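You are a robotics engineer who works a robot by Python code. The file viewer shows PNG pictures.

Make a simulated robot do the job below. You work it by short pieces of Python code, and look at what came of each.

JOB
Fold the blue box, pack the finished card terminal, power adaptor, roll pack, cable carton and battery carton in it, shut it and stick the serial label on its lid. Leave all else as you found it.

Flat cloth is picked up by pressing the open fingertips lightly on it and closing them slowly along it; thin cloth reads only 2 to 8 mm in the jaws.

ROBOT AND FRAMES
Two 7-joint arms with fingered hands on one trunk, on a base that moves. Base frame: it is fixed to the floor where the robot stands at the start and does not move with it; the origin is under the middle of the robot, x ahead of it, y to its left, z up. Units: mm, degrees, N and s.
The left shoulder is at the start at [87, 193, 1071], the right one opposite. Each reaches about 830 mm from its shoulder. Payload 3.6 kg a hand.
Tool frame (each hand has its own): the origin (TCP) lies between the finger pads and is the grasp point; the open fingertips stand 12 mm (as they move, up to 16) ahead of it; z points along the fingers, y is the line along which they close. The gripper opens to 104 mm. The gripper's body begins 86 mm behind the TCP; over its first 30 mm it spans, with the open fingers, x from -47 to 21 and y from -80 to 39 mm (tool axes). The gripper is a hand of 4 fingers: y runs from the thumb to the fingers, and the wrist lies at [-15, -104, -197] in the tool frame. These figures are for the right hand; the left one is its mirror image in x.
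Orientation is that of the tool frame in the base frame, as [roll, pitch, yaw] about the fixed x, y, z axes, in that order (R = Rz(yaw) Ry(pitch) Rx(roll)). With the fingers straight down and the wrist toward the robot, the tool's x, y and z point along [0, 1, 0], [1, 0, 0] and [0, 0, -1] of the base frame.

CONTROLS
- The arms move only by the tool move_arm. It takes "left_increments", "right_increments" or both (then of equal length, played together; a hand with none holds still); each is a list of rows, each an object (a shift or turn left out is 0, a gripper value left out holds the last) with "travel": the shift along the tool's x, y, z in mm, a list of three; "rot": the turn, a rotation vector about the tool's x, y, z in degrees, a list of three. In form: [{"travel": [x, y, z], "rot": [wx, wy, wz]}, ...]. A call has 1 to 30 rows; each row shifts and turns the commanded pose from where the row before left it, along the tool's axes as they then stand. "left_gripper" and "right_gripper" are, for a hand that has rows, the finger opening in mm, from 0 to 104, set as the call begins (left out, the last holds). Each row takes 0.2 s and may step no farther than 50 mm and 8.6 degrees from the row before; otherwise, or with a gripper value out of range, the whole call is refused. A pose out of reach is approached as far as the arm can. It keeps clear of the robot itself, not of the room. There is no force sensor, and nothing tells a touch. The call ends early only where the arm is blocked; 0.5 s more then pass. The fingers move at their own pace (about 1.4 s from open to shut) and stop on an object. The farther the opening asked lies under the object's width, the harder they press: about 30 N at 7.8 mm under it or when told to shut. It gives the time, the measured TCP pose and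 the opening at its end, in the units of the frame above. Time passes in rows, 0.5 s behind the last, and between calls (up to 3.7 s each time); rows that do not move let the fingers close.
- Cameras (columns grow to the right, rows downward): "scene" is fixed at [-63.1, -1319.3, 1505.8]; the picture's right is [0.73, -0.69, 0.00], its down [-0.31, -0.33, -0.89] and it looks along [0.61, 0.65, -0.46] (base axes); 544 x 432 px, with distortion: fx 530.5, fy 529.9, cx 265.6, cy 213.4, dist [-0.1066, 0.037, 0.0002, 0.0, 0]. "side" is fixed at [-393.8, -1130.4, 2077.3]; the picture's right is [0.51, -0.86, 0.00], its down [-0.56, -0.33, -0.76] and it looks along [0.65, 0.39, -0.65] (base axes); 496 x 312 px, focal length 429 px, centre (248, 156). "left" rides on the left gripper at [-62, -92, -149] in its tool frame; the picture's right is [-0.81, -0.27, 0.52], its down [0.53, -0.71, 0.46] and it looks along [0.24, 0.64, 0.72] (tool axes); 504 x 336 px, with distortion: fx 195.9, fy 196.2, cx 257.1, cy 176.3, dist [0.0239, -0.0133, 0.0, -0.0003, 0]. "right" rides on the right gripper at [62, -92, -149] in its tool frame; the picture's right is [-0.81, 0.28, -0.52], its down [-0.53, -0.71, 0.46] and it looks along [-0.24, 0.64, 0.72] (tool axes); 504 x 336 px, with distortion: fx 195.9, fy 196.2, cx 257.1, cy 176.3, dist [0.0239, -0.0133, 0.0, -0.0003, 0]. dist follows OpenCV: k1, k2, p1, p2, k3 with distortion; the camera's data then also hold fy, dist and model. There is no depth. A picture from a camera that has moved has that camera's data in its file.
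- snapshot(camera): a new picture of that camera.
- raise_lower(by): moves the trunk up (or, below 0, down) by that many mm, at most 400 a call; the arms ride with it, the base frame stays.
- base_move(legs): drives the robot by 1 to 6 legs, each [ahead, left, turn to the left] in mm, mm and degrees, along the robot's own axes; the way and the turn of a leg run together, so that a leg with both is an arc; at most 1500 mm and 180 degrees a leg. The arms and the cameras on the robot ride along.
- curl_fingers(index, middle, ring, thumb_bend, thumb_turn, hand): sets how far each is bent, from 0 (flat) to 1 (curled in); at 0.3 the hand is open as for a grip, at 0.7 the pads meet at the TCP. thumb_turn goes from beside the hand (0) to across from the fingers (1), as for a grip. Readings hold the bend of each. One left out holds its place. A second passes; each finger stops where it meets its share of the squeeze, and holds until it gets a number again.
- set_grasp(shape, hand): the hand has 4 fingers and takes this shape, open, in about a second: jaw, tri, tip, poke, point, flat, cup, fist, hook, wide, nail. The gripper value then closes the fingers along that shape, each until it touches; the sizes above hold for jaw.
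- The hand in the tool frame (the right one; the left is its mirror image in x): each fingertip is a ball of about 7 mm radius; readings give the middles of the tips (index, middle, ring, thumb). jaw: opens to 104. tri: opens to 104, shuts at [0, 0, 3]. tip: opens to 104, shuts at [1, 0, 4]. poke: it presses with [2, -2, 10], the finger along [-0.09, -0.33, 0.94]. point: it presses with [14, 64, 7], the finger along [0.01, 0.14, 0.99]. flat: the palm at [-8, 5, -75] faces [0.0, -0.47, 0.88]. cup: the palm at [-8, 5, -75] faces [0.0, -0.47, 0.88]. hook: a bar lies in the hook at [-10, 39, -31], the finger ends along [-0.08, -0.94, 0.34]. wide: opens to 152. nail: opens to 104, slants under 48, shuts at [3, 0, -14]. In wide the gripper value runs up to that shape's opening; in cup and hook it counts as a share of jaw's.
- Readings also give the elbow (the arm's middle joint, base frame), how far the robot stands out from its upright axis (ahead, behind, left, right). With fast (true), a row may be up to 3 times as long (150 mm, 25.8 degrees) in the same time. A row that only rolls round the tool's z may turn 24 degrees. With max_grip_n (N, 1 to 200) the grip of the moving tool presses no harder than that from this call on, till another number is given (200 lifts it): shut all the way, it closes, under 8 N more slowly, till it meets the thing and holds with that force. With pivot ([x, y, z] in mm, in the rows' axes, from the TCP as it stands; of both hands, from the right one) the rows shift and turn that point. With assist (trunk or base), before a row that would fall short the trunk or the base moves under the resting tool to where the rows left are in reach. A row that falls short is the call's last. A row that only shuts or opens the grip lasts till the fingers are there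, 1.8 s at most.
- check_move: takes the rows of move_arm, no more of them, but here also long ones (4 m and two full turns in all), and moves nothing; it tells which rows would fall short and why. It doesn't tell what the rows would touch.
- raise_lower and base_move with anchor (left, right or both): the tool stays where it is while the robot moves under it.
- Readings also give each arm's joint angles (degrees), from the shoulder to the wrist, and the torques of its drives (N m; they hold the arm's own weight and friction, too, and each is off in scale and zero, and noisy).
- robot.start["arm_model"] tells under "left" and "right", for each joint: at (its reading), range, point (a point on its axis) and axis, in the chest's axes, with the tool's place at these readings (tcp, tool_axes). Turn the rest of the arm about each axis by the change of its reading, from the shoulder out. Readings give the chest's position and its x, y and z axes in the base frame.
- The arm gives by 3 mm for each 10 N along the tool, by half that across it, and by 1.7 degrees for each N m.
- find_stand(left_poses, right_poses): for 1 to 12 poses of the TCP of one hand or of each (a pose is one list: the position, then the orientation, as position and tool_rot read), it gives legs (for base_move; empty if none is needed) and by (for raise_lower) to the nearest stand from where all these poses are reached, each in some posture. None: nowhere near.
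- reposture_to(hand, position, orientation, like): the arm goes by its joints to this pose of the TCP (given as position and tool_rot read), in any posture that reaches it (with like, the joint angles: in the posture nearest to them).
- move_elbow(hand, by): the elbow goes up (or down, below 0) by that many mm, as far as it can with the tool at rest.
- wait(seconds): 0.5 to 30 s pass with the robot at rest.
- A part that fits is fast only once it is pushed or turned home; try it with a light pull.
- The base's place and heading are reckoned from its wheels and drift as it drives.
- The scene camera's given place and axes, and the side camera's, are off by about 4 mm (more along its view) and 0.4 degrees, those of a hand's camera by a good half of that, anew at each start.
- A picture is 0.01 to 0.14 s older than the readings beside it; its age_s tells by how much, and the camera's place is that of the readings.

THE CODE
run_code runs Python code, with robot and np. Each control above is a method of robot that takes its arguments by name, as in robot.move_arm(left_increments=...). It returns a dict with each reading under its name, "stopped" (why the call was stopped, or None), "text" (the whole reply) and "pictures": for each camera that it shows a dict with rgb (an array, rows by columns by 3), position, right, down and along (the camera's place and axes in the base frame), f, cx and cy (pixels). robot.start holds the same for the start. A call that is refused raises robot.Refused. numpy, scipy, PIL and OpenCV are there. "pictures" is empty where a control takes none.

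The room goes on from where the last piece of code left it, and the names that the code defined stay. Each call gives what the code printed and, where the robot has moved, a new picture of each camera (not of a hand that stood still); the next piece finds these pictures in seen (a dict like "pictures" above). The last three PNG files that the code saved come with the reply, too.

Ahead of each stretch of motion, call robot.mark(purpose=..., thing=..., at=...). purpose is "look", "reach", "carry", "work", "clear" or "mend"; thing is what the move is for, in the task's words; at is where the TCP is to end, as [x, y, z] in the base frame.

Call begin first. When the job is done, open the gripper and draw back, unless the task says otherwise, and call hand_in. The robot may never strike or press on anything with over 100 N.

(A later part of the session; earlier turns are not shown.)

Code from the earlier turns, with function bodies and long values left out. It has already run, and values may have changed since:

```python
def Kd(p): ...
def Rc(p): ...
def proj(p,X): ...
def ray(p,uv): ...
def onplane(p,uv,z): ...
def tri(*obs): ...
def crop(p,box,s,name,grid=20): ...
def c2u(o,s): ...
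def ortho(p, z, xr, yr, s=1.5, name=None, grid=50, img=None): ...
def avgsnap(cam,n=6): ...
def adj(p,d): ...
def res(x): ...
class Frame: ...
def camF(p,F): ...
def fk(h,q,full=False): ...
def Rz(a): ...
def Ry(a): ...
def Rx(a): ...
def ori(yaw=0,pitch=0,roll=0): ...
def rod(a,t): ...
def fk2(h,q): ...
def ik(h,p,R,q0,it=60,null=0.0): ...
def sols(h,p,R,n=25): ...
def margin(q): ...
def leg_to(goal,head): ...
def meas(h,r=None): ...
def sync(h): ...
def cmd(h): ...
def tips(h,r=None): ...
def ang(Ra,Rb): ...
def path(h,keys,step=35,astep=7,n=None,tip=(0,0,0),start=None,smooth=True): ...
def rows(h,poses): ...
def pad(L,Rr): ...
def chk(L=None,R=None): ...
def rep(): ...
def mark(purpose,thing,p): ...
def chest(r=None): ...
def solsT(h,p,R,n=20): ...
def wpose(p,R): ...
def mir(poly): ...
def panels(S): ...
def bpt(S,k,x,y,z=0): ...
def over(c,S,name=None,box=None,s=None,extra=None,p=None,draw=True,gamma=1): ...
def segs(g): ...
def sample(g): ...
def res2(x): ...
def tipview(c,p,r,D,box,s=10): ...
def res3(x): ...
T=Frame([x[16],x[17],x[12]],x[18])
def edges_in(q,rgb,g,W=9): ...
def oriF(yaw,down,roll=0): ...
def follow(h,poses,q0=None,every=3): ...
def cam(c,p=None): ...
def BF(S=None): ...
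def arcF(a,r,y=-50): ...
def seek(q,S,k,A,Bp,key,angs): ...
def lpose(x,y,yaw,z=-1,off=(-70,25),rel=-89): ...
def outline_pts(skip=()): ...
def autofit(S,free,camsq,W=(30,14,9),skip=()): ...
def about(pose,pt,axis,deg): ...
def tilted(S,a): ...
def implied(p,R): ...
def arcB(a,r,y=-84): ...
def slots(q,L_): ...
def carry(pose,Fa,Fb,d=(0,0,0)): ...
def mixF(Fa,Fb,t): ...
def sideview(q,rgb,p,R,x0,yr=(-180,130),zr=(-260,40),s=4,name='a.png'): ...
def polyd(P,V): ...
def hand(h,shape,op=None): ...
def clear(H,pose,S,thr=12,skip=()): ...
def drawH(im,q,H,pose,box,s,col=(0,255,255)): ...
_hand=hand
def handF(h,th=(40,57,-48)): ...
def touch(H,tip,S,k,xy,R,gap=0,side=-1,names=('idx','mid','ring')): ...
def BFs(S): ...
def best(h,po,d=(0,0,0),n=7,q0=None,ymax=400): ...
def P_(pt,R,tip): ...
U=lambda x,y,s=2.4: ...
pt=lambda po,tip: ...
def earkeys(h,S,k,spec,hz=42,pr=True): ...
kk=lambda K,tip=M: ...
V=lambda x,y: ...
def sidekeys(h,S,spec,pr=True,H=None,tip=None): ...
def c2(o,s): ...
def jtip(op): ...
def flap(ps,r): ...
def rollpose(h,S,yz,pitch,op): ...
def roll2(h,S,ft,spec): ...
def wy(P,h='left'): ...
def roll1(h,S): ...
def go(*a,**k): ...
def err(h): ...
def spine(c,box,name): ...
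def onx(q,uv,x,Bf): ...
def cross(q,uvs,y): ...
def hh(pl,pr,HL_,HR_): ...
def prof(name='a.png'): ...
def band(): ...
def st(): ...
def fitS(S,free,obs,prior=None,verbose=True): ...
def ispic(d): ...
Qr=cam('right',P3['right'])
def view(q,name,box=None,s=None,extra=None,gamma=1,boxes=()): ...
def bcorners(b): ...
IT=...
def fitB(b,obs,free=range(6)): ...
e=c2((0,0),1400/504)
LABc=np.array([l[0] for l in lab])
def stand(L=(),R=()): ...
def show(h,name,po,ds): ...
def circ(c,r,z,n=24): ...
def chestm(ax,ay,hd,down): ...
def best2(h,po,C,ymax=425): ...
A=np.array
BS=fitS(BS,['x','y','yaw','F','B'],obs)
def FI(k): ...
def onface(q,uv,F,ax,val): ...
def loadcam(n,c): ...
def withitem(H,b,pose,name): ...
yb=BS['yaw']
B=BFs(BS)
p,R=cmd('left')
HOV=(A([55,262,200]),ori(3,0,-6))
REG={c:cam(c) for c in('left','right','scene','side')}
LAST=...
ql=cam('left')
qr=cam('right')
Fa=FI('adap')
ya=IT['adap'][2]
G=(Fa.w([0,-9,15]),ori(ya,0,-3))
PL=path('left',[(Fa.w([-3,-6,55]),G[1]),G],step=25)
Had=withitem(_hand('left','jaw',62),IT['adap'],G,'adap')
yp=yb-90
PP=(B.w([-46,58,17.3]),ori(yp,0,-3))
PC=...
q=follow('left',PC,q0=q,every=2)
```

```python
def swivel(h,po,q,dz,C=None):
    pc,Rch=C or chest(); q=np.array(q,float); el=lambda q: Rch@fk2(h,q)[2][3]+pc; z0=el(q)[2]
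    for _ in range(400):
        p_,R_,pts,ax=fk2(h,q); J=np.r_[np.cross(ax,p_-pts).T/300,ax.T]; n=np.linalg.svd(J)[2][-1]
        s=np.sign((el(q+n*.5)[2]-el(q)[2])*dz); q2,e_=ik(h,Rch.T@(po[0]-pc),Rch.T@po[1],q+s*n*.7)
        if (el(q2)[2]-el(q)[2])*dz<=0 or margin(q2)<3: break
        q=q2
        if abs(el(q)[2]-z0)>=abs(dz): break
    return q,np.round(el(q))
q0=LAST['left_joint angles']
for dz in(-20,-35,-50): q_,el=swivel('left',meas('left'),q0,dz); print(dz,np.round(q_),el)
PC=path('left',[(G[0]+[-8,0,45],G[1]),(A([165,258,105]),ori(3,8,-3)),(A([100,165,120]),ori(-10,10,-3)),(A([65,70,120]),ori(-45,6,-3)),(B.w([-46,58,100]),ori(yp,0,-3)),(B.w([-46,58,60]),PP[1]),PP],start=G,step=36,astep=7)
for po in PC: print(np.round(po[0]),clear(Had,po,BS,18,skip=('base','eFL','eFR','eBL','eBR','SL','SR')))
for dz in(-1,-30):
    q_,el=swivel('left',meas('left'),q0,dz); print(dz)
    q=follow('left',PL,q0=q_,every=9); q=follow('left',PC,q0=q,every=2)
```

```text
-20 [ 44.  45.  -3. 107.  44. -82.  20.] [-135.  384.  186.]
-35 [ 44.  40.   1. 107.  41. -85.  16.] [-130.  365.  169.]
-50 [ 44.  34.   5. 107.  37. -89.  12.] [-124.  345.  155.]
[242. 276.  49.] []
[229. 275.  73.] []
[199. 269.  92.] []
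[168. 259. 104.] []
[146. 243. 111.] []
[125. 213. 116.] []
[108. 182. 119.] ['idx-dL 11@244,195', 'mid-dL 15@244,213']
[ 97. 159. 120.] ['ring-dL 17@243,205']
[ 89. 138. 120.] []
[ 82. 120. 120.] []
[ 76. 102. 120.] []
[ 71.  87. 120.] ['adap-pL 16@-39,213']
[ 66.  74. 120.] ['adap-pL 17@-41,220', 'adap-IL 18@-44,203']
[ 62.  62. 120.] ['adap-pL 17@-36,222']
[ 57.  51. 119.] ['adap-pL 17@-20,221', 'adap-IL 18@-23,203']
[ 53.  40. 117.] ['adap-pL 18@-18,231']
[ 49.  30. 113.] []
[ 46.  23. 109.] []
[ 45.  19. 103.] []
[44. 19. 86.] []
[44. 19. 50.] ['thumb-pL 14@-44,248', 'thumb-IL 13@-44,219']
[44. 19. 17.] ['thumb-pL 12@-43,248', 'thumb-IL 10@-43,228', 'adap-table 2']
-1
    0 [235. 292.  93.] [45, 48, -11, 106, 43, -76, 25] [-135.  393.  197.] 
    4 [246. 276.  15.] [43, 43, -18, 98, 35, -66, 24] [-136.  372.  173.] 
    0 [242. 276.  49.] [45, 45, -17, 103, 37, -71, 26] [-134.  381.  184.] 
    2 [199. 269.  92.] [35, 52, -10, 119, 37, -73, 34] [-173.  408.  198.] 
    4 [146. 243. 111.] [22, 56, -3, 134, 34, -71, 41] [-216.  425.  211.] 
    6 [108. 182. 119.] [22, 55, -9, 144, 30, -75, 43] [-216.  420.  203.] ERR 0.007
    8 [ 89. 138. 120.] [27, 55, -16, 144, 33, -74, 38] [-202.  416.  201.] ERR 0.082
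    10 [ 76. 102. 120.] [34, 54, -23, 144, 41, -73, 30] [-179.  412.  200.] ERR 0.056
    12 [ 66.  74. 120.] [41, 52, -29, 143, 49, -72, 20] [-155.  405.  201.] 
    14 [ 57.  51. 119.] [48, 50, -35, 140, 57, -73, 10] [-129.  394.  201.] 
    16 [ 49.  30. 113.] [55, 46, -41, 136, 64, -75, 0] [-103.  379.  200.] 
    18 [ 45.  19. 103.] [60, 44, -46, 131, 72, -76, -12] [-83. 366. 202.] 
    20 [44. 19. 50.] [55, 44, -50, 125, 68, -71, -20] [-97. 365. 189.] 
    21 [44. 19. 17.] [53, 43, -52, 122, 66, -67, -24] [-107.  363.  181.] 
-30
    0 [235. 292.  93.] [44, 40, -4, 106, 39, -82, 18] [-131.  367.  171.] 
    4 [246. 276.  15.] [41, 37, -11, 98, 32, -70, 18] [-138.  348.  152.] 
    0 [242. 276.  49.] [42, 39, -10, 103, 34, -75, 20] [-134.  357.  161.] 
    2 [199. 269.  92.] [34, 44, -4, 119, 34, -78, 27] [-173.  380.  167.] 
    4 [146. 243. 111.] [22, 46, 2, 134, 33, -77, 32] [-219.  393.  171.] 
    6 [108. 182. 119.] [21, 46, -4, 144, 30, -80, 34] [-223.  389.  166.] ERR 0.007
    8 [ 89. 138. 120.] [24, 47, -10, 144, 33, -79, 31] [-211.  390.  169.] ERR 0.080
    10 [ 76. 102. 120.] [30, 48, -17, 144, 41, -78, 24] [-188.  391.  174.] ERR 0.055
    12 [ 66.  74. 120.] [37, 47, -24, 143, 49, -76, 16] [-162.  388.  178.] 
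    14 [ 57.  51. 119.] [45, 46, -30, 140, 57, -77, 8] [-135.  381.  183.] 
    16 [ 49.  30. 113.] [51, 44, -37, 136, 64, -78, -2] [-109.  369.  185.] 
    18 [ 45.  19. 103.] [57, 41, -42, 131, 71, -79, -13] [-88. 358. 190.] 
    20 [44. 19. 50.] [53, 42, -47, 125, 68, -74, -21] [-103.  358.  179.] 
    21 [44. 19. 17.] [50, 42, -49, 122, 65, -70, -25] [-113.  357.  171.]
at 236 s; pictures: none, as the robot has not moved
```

```python
PC=path('left',[(G[0]+[-8,0,45],G[1]),(A([165,258,103]),ori(-10,0,-3)),(A([108,170,116]),ori(-48,0,-3)),(A([80,75,116]),ori(-70,0,-3)),(B.w([-44,58,98]),ori(yp,0,-3)),(B.w([-46,58,60]),PP[1]),PP],start=G,step=36,astep=7)
for po in PC: print(np.round(po[0]),clear(Had,po,BS,18,skip=('base','eFL','eFR','eBL','eBR','SL','SR')))
for dz in(-55,):
    q_,el=swivel('left',meas('left'),q0,dz); print(dz,el)
    q=follow('left',PL,q0=q_,every=9); q=follow('left',PC,q0=q,every=1)
print(robot.check_move(left_increments=rows('left',PL+PC))['text'])
```

```text
[242. 276.  50.] []
[227. 274.  73.] []
[194. 267.  92.] []
[166. 258. 103.] []
[152. 249. 107.] []
[141. 237. 110.] []
[132. 223. 113.] ['idx-dL 12@239,217']
[124. 207. 114.] ['idx-dL 2@233,197', 'mid-dL 8@240,212']
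[116. 189. 116.] ['idx-dL 14@233,177', 'mid-dL -0@233,189', 'ring-dL -1@240,204', 'palm-dL 14@278,217']
[108. 170. 116.] ['mid-dL 14@232,167', 'ring-dL -2@233,177', 'palm-dL 13@278,195']
[100. 147. 116.] ['ring-dL 12@231,149']
[ 93. 118. 116.] ['ring-pL 18@55,223', 'adap-pL 16@54,215', 'adap-IL 17@33,204']
[ 85.  88. 116.] ['adap-pL 16@32,220', 'adap-IL 17@-10,204']
[ 72.  58. 115.] ['adap-pL 15@10,219', 'adap-IL 16@-15,205']
[ 52.  26. 105.] []
[45. 19. 86.] []
[44. 19. 50.] ['thumb-pL 14@-44,248', 'thumb-IL 14@-44,219']
[44. 19. 17.] ['thumb-pL 12@-43,248', 'thumb-IL 10@-43,228', 'adap-table 2']
-55 [-121.  335.  150.]
    0 [235. 292.  93.] [44, 31, 4, 106, 33, -87, 11] [-122.  330.  146.] 
    4 [246. 276.  15.] [40, 29, -3, 98, 27, -74, 10] [-137.  316.  131.] 
    0 [242. 276.  50.] [42, 31, -2, 103, 29, -80, 12] [-131.  325.  138.] 
    1 [227. 274.  73.] [41, 33, -1, 107, 33, -83, 12] [-136.  338.  145.] 
    2 [194. 267.  92.] [37, 37, 2, 115, 39, -86, 11] [-157.  354.  149.] 
    3 [166. 258. 103.] [33, 40, 4, 121, 44, -87, 10] [-175.  367.  155.] 
    4 [152. 249. 107.] [31, 42, 5, 123, 50, -86, 7] [-182.  377.  161.] 
    5 [141. 237. 110.] [30, 44, 4, 125, 55, -85, 4] [-186.  385.  168.] 
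    6 [132. 223. 113.] [31, 46, 3, 125, 59, -84, 0] [-185.  391.  175.] 
    7 [124. 207. 114.] [32, 47, 0, 126, 63, -83, -3] [-182.  395.  180.] 
    8 [116. 189. 116.] [34, 48, -3, 127, 66, -83, -6] [-176.  398.  184.] 
    9 [108. 170. 116.] [36, 48, -7, 127, 69, -83, -9] [-168.  398.  187.] 
    10 [100. 147. 116.] [39, 48, -12, 128, 70, -83, -11] [-156.  394.  187.] 
    11 [ 93. 118. 116.] [43, 46, -18, 128, 71, -84, -13] [-139.  385.  185.] 
    12 [ 85.  88. 116.] [48, 43, -24, 128, 71, -85, -14] [-120.  372.  182.] 
    13 [ 72.  58. 115.] [51, 41, -29, 129, 71, -86, -15] [-105.  358.  178.] 
    14 [ 52.  26. 105.] [53, 37, -35, 129, 70, -86, -16] [-95. 342. 171.] 
    15 [45. 19. 86.] [52, 37, -38, 128, 69, -83, -19] [-99. 342. 167.] 
    16 [44. 19. 50.] [48, 38, -41, 125, 66, -79, -23] [-114.  344.  160.] 
    17 [44. 19. 17.] [46, 38, -43, 122, 64, -74, -27] [-125.  344.  154.] 
every row is in reach
left fingertips at the last pose, as now bent (base frame): [[781.0, -328.0, 838.0], [798.0, -332.0, 838.0], [814.0, -338.0, 841.0], [815.0, -234.0, 839.0]]
at 236 s; pictures: scene, side
```

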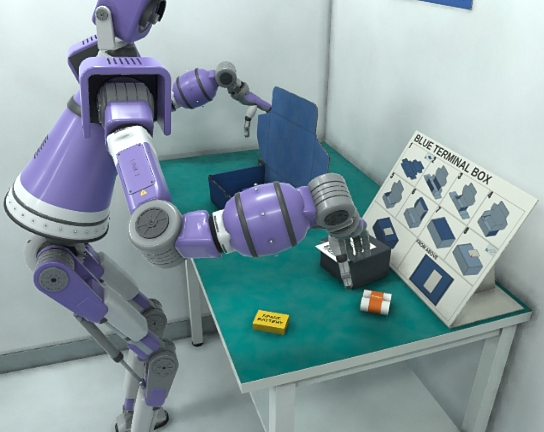

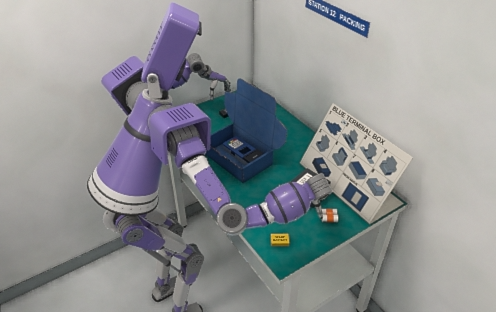

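```python
PC=path('left',[(G[0]+[-8,0,45],G[1]),(A([150,256,103]),ori(-8,0,-3)),(A([88,178,116]),ori(-40,0,-3)),(A([70,80,116]),ori(-66,0,-3)),(B.w([-44,58,98]),ori(yp,0,-3)),(B.w([-46,58,60]),PP[1]),PP],start=G,step=36,astep=7)
for po in PC: print(np.round(po[0]),clear(Had,po,BS,18,skip=('base','eFL','eFR','eBL','eBR','SL','SR')))
for dz in(-75,):
    q_,el=swivel('left',meas('left'),q0,dz); print(dz,el)
    q=follow('left',PL,q0=q_,every=9); q=follow('left',PC,q0=q,every=1)
```

```text
[242. 276.  49.] []
[229. 275.  71.] []
[197. 269.  88.] []
[163. 261.  99.] []
[142. 252. 105.] []
[127. 240. 109.] []
[113. 225. 112.] []
[102. 208. 114.] []
[ 93. 190. 116.] ['ring-dL 17@232,211']
[ 86. 172. 116.] []
[ 82. 150. 116.] []
[ 78. 125. 116.] ['adap-pL 16@3,215', 'adap-IL 17@6,204']
[ 74. 100. 116.] ['adap-pL 16@28,220', 'adap-IL 17@-13,204']
[ 69.  76. 116.] ['adap-pL 16@12,220', 'adap-IL 17@13,204']
[ 59.  47. 112.] ['thumb-pL 17@-34,225', 'adap-pL 14@-4,228', 'thumb-IL 17@-34,196', 'adap-IL 14@-4,208']
[ 49.  23. 104.] []
[45. 19. 85.] []
[44. 19. 49.] ['thumb-pL 14@-44,248', 'thumb-IL 13@-44,219']
[44. 19. 17.] ['thumb-pL 12@-43,248', 'thumb-IL 10@-43,228', 'adap-table 2']
-75 [-103.  286.  131.]
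    0 [235. 292.  93.] [45, 21, 12, 106, 25, -93, 0] [-108.  282.  126.] 
    4 [246. 276.  15.] [40, 19, 6, 98, 21, -79, 1] [-130.  272.  112.] 
    0 [242. 276.  49.] [42, 21, 6, 103, 23, -84, 3] [-123.  280.  118.] 
    1 [229. 275.  71.] [42, 23, 7, 107, 26, -88, 3] [-126.  291.  122.] 
    2 [197. 269.  88.] [38, 25, 9, 115, 30, -92, 3] [-145.  303.  120.] 
    3 [163. 261.  99.] [33, 27, 11, 123, 35, -95, 4] [-168.  315.  120.] 
    4 [142. 252. 105.] [30, 30, 12, 127, 40, -96, 3] [-182.  326.  123.] 
    5 [127. 240. 109.] [28, 32, 12, 129, 46, -95, 1] [-191.  338.  129.] 
    6 [113. 225. 112.] [27, 35, 11, 131, 51, -94, -1] [-197.  349.  135.] 
    7 [102. 208. 114.] [27, 37, 9, 132, 55, -93, -2] [-199.  358.  141.] 
    8 [ 93. 190. 116.] [27, 39, 6, 133, 59, -92, -4] [-197.  365.  148.] 
    9 [ 86. 172. 116.] [29, 41, 2, 134, 62, -90, -6] [-190.  371.  154.] 
    10 [ 82. 150. 116.] [32, 42, -3, 134, 64, -89, -7] [-178.  373.  159.] 
    11 [ 78. 125. 116.] [36, 42, -9, 133, 65, -89, -9] [-162.  371.  162.] 
    12 [ 74. 100. 116.] [41, 41, -15, 133, 67, -89, -10] [-144.  365.  163.] 
    13 [ 69.  76. 116.] [45, 40, -21, 132, 68, -89, -12] [-126.  357.  164.] 
    14 [ 59.  47. 112.] [48, 37, -28, 131, 68, -89, -14] [-110.  344.  162.] 
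    15 [ 49.  23. 104.] [51, 35, -33, 130, 68, -88, -16] [-99. 332. 160.] 
    16 [45. 19. 85.] [50, 36, -36, 128, 68, -86, -20] [-103.  334.  159.] 
    17 [44. 19. 49.] [46, 36, -38, 125, 65, -81, -24] [-119.  337.  153.] 
    18 [44. 19. 17.] [44, 37, -40, 122, 63, -76, -28] [-130.  338.  147.]
at 236 s; pictures: none, as the robot has not moved
```

```python
mark('reach','power adaptor',G[0])
LAST=robot.move_elbow(hand='left',by=-70); print(np.round(T.l(LAST['left_elbow'])),np.round(err('left'),1))
PL=path('left',[(Fa.w([-3,-6,55]),G[1]),G],step=25)
go(L=PL); ql1=cam('left'); t_=Fa.l(tips('left')); print(np.round(t_,1))
if abs(err('left')).max()<5:
    go(L=[G],lg=56,max_grip_n=12); print(np.round(Fa.l(tips('left')),1))
view(ql1,'a.png',boxes=[IT['adap']],gamma=.7); view(cam('left'),'b.png',boxes=[IT['adap']],gamma=.7)
```

```text
[-112.  315.  141.] [-0.   0.8  2.4]
t 238.9 stopped: None
  left T [246.6 276.4  18.5] err [0.3 0.7 3.5] 0.4 q [40, 22, 4, 98, 24, -78, 4] elb [-133.  288.  116.] open 83.3
     tips [[297.0, 272.3, 16.2], [295.0, 289.7, 13.3], [295.0, 306.5, 17.4], [196.7, 273.3, 15.3]]
  right T [ 129.9 -518.2  104.6] err [ 0.3  0.  -0.4] 0.0 q [20, 60, 24, 89, 88, -79, -73] elb [-226. -493.  239.] open 87.7
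     tips [[154.1, -473.5, 99.1], [168.4, -481.7, 104.1], [180.8, -491.3, 111.8], [101.1, -561.9, 101.9]]
[[ 50.5 -14.6  16.2]
 [ 49.3   2.8  13.3]
 [ 50.   19.7  17.4]
 [-49.6  -9.2  15.3]]
t 240.2 stopped: None
  left T [246.5 276.5  18.6] err [0.2 0.8 3.6] 0.5 q [40, 22, 4, 99, 24, -78, 4] elb [-133.  288.  116.] open 58.5
     tips [[283.5, 271.9, 16.1], [283.8, 289.1, 14.8], [283.1, 306.4, 17.6], [209.7, 273.1, 15.1]]
  right T [ 129.9 -518.2  104.5] err [ 0.3  0.  -0.5] 0.0 q [20, 60, 24, 89, 88, -79, -73] elb [-226. -493.  239.] open 87.7
     tips [[154.1, -473.5, 99.0], [168.4, -481.7, 104.0], [180.8, -491.3, 111.7], [101.1, -561.9, 101.8]]
[[ 37.  -14.4  16.1]
 [ 38.1   2.7  14.8]
 [ 38.1  20.   17.6]
 [-36.6 -10.   15.1]]
at 240 s; pictures: scene, left, side, a.png, b.png
```

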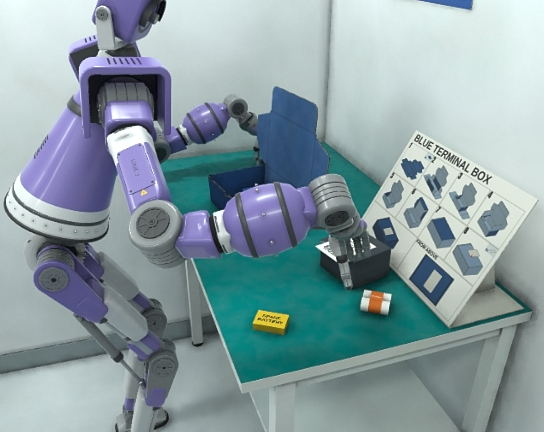

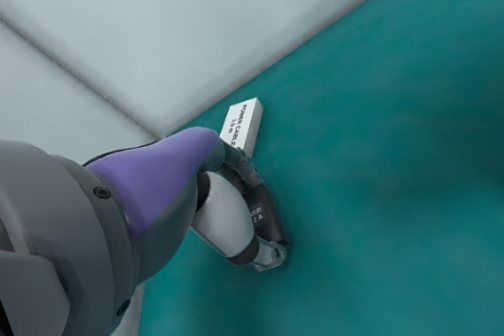

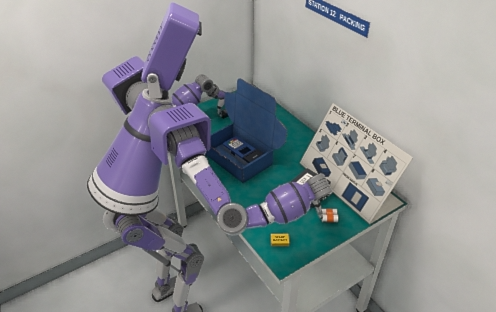

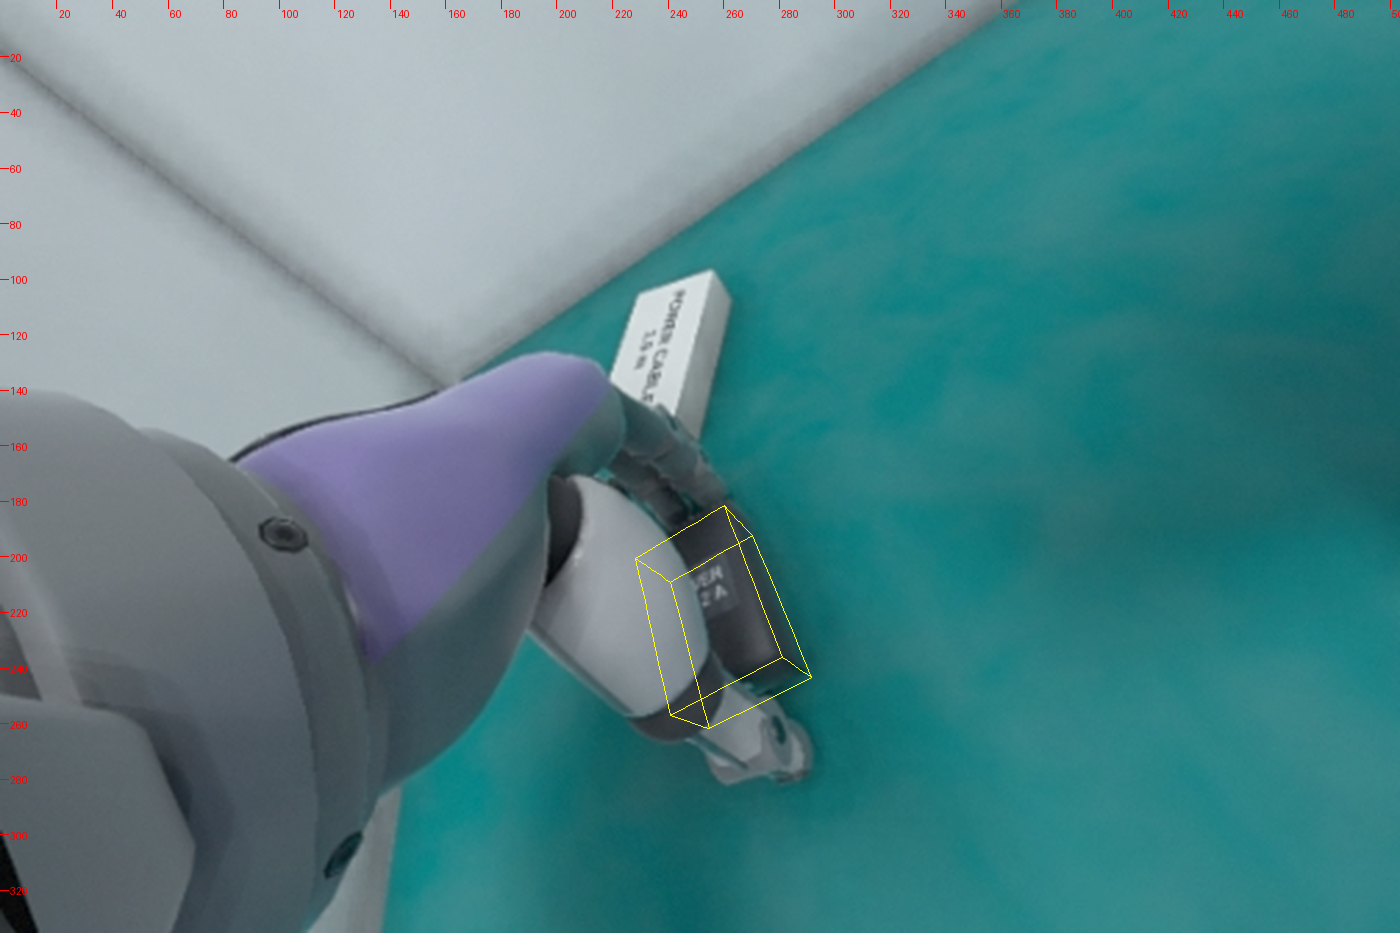

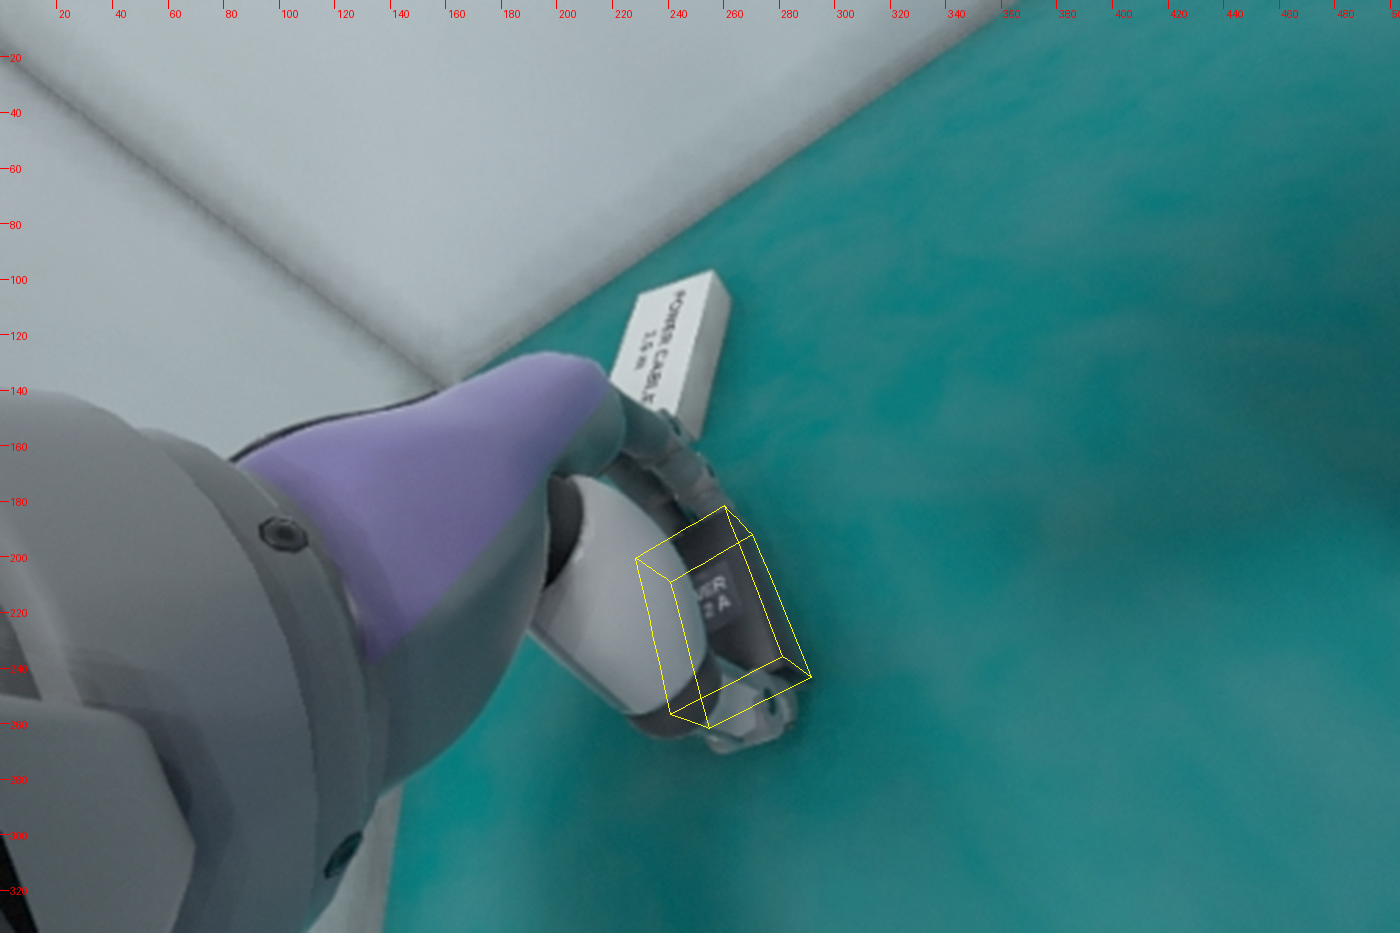

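```python
qr=cam('right'); view(qr,'a.png',box=(200,185,280,265),gamma=.9); view(qr,'b.png',box=(195,80,305,195),gamma=.7)
```

```text
at 240 s; pictures: a.png, b.png
```

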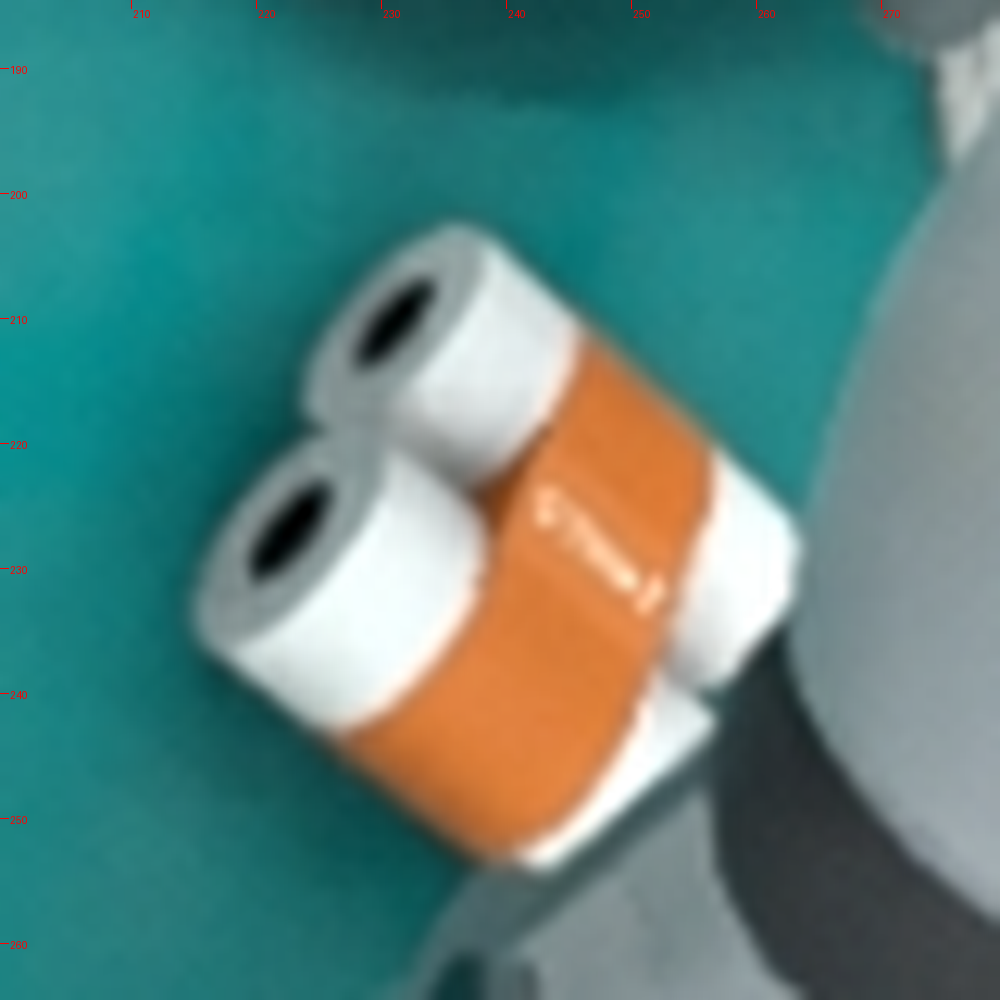

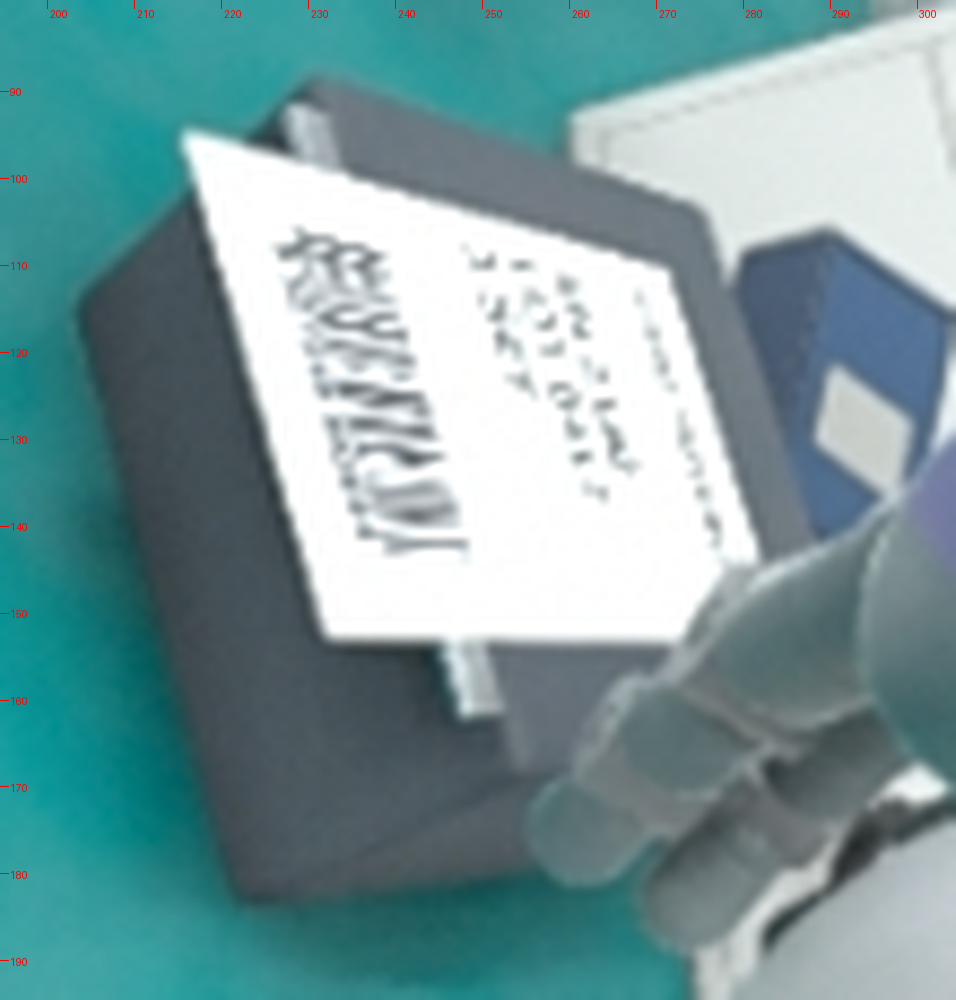

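```python
z=c2((200,185),12.5); zz=c2((195,80),1000/115); QRlab=qr
h1,h2=[onplane(qr,z(*u),13)[0] for u in((395,322),(291,532))]; print(h1,h2,np.linalg.norm(h1-h2))
z3=c2((165,95),10); print(tri((qr,z(395,322)),(Qr,z3(639,733))),tri((qr,z(291,532)),(Qr,z3(683,815))))
bl=[onplane(qr,z(*u),28)[0] for u in((535,470),(675,600))]; print(bl)
mid=(h1+h2)/2; d_=(h1-h2)/np.linalg.norm(h1-h2); yr_=np.degrees(np.arctan2(d_[1],d_[0]))-90; print(yr_)
for u in((185,132),(326,638),(672,270),(287,105),(465,713),(495,712),(520,768),(312,78)): print(u,np.round(onplane(qr,zz(*u),75)[0],1))
for u in((80,315),(240,903),(520,872)): print(u,np.round(onplane(qr,zz(*u),-2)[0],1))
for u,v in(((185,132),(195,483)),((326,638),(497,610)),((672,270),(324,180))): print(tri((qr,zz(*u)),(Qr,z3(*v))))
```

```text
[ 176.1 -497.7   13. ] [ 159.2 -520.1   13. ] 28.073599564950307
(array([ 184.2, -495.8,    3.1]), [0.0, 0.0]) (array([ 167.1, -519.2,    2.3]), [0.0, 0.0])
[array([ 181.3, -516.9,   28. ]), array([ 200.3, -532.2,   28. ])]
-36.9865455802303
(185, 132) [ 119.4 -368.7   75. ]
(326, 638) [ 135.  -442.7   75. ]
(672, 270) [ 232.5 -343.1   75. ]
(287, 105) [ 139.  -353.8   75. ]
(465, 713) [ 159.6 -448.9   75. ]
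(495, 712) [ 165.9 -447.5   75. ]
(520, 768) [ 169.5 -455.7   75. ]
(312, 78) [ 144.8 -345.7   75. ]
(80, 315) [ 151.2 -340.8   -2. ]
(240, 903) [ 175.8 -453.1   -2. ]
(520, 872) [ 249.6 -438.7   -2. ]
(array([ 122.5, -363.7,   70.1]), [0.5, 0.5])
(array([ 139.5, -439.6,   69.9]), [0.0, 0.0])
(array([ 235.1, -339.9,   72. ]), [1.1, 1.1])
at 240 s; pictures: none, as the robot has not moved
```

```python
IT['roll']=[191.3,-525,-36,57,58,29]; Fr=FI('roll')
GR=(Fr.w([-5,0,14.5]),ori(54,0,-10))
PR=path('right',[(Fr.w([-30,-6,88]),ori(55,0,-13)),(Fr.w([-7,0,52]),GR[1]),GR],step=20); print(len(PR)); follow('right',PR,every=3)
pr=cmd('right'); PRR=[pr]*(len(PC)-len(PR))+PR
PC=path('left',[(G[0]+[-8,0,45],G[1]),(A([148,256,101]),ori(-8,0,-3)),(A([86,178,115]),ori(-40,0,-3)),(A([69,80,115]),ori(-66,0,-3)),(B.w([-44,57,98]),ori(yp,0,-3)),(B.w([-46,57,60]),PP[1]),(B.w([-46,57,34]),PP[1])],step=34,astep=7)
PC=[(G[0]+[0,0,10],G[1])]+PC+[(B.w([-46,57,23]),PP[1])]
PRR=[pr]*(len(PC)-len(PR))+PR
chk(L=PC,R=PRR)
mark('carry','power adaptor',PP[0])
go(L=PC,R=PRR,lg=54,rg=80)
print(np.round(B.l(meas('left')[0]),1),np.round(Fr.l(tips('right')),1))
over('left',BS,'a.png',gamma=.7); view(cam('right'),'b.png',boxes=[IT['roll']],gamma=.8)
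```

```text
7
    0 [ 146. -514.   99.] [25, 61, 17, 86, 89, -78, -73] [-212. -495.  242.] 
    3 [ 182. -519.   65.] [41, 58, 1, 72, 87, -77, -76] [-166. -485.  239.] 
    6 [ 187. -522.   15.] [44, 54, -3, 62, 86, -74, -83] [-151. -472.  225.] 
check: every row is in reach
t 245.6 stopped: None
  left T [44.7 17.3 23.8] err [ 0.2 -0.7  0.8] 0.3 q [37, 27, -28, 122, 58, -88, -34] elb [-152.  293.  113.] open 58.4
     tips [[43.4, -19.9, 20.8], [60.9, -18.3, 19.6], [76.0, -16.4, 22.0], [39.5, 53.4, 20.4]]
  right T [ 189.1 -524.5   14.6] err [ 1.8 -2.5  0.1] 0.3 q [46, 53, -1, 61, 83, -76, -84] elb [-145. -466.  219.] open 82.8
     tips [[212.1, -482.5, 8.1], [225.8, -492.6, 13.3], [239.1, -501.3, 19.8], [161.4, -563.9, 11.6]]
[-45.9  56.2  23.8] [[ -8.1  46.6   8.1]
 [  8.8  46.5  13.3]
 [ 24.8  47.2  19.8]
 [ -1.3 -49.1  11.6]]
at 246 s; pictures: scene, right, left, side, a.png, b.png
```

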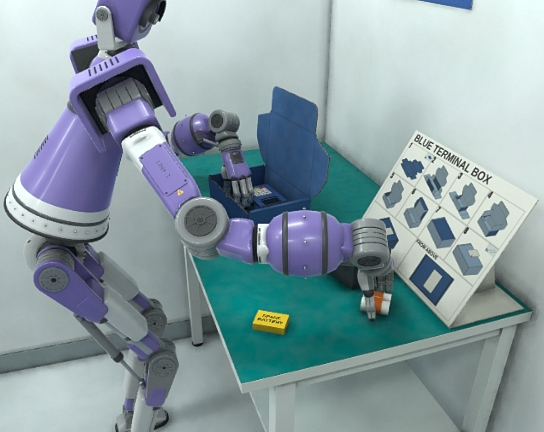

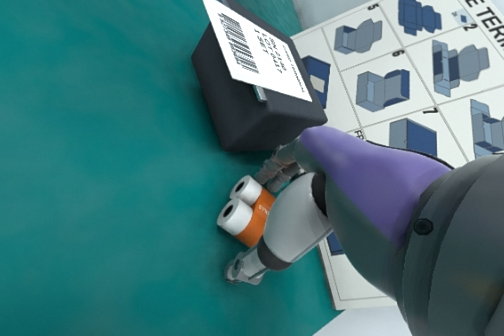

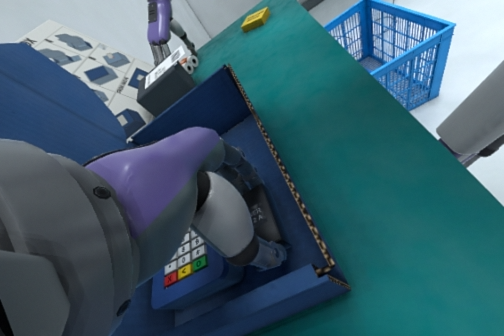

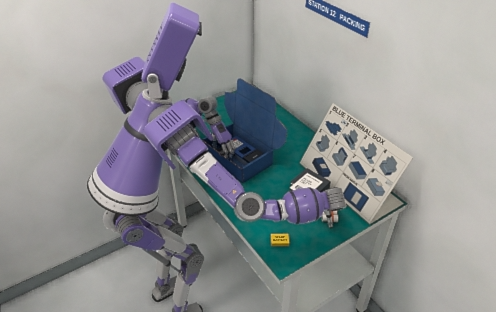

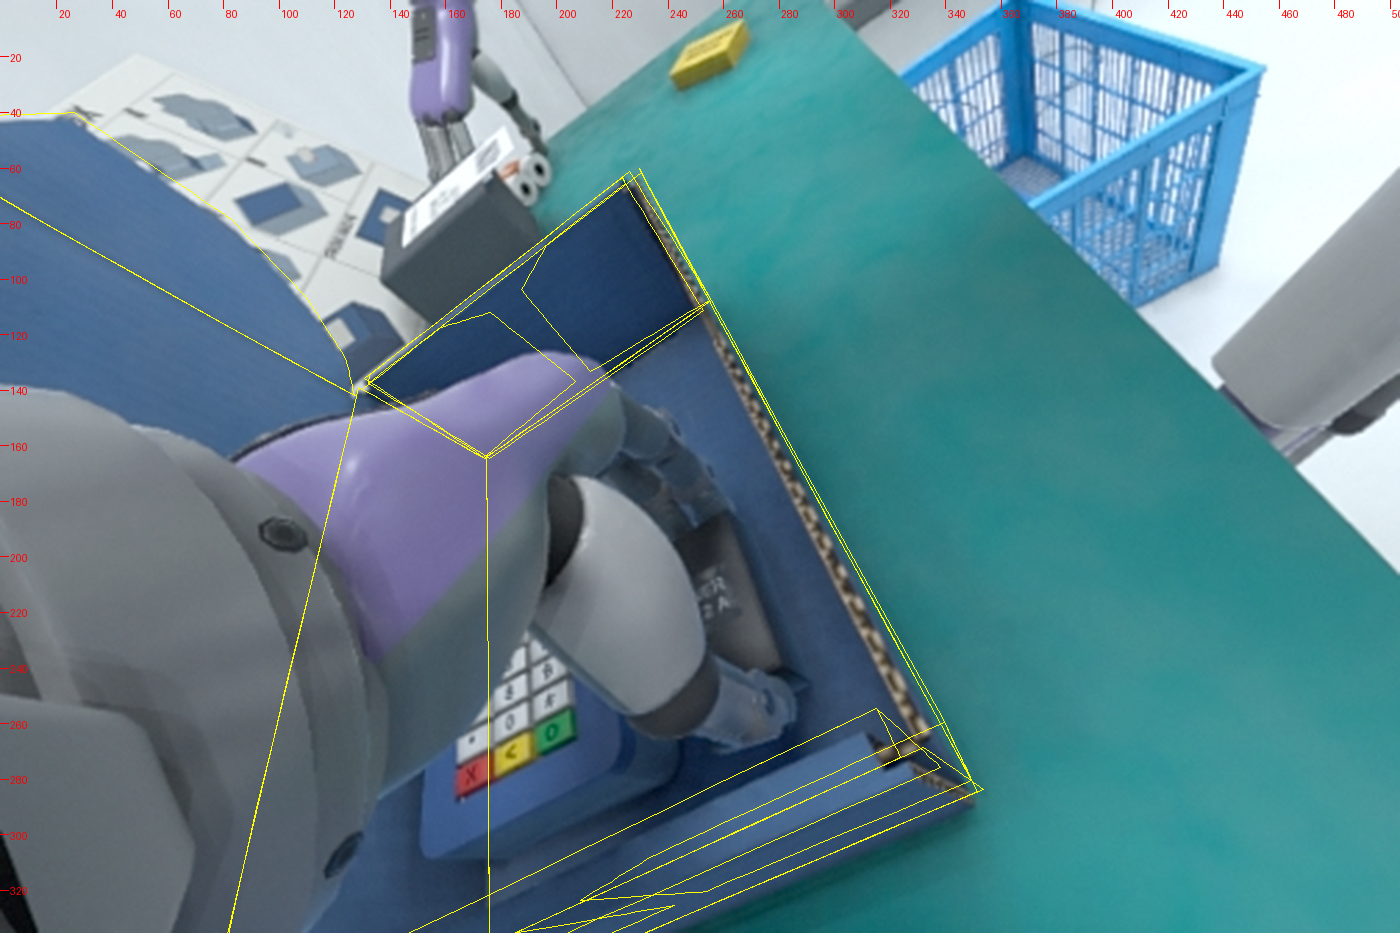

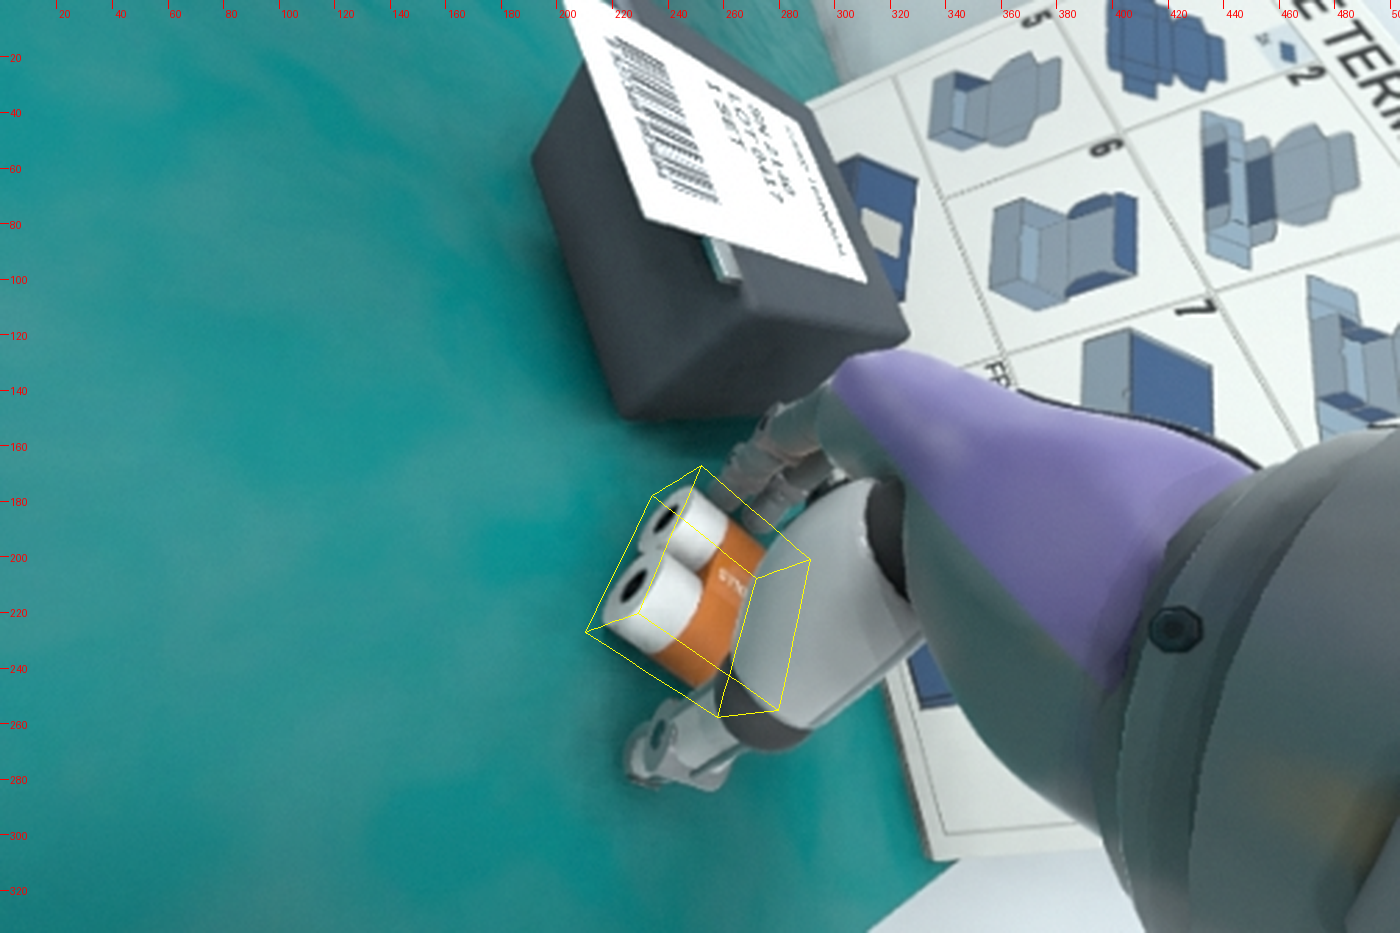

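```python
qr=cam('right'); print([np.round(Fr.l(onplane(qr,e(*u),12.5)[0]),1) for u in((666,521),(632,586))])
ql=cam('left')
obs=[(ql,'F',(-167,130.5,-1),e(930,738)),(ql,'base',(-88.5,135,-2),e(975,800)),(ql,'F',(-167,-130.5,-1),e(634,181)),(ql,'pL',(-84,222,-2),e(868,733)),(ql,'pR',(84,-222,-2),e(372,385)),(ql,'base',(-81,-124.5,0),e(700,322))]
S2=fitS(BS,['x','y','yaw','F'],obs)
pl,Rl=cmd('left'); pr,Rr=cmd('right')
mark('reach','roll pack',pr)
go(L=[(pl+[0,0,-3.2],Rl)],R=[(pr+[-.5,1,0],Rr)],rg=53,max_grip_n=12,quiet=True)
mark('clear','power adaptor',pl)
go(L=[cmd('left')],lg=72)
print(np.round(Fr.l(tips('right')),1),np.round(B.l(tips('left')),1))
over('left',S2,'a.png',gamma=.7); view(cam('right'),'b.png',boxes=[IT['roll']],gamma=.8)
```

```text
[array([-25.7,  12.3,  12.5]), array([-27.1, -15.2,  12.5])]
{'x': 100.3, 'y': -30.2, 'yaw': 7.6, 'F': 86.7} res [0.1, 0.4, 3.6, 2.9, -0.3, -2.2, -1.3, -3.5, -4.5, 0.5, 0.7, -1.0]
t 247.8 stopped: None
  left T [45.8 17.1 20.6] err [ 1.2 -0.9  0.8] 0.3 q [36, 27, -28, 122, 57, -88, -34] elb [-153.  294.  114.] open 72.9
     tips [[45.8, -26.3, 15.9], [62.4, -24.1, 16.5], [79.7, -21.6, 17.9], [39.2, 60.3, 18.0]]
  right T [ 186.4 -523.    12.9] err [-0.4 -1.9 -1.6] 0.3 q [45, 53, 0, 62, 83, -76, -83] elb [-147. -465.  217.] open 52.8
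     tips [[200.7, -494.6, 7.3], [214.2, -503.9, 10.8], [226.8, -513.4, 17.4], [165.5, -553.1, 10.5]]
[[-10.3  30.1   7.3]
 [  6.2  30.6  10.8]
 [ 22.   30.2  17.4]
 [ -4.3 -37.9  10.5]] [[-50.6  12.9  15.9]
 [-33.8  13.   16.5]
 [-16.3  13.1  17.9]
 [-45.8  99.6  18. ]]
at 248 s; pictures: scene, right, left, side, a.png, b.png
```

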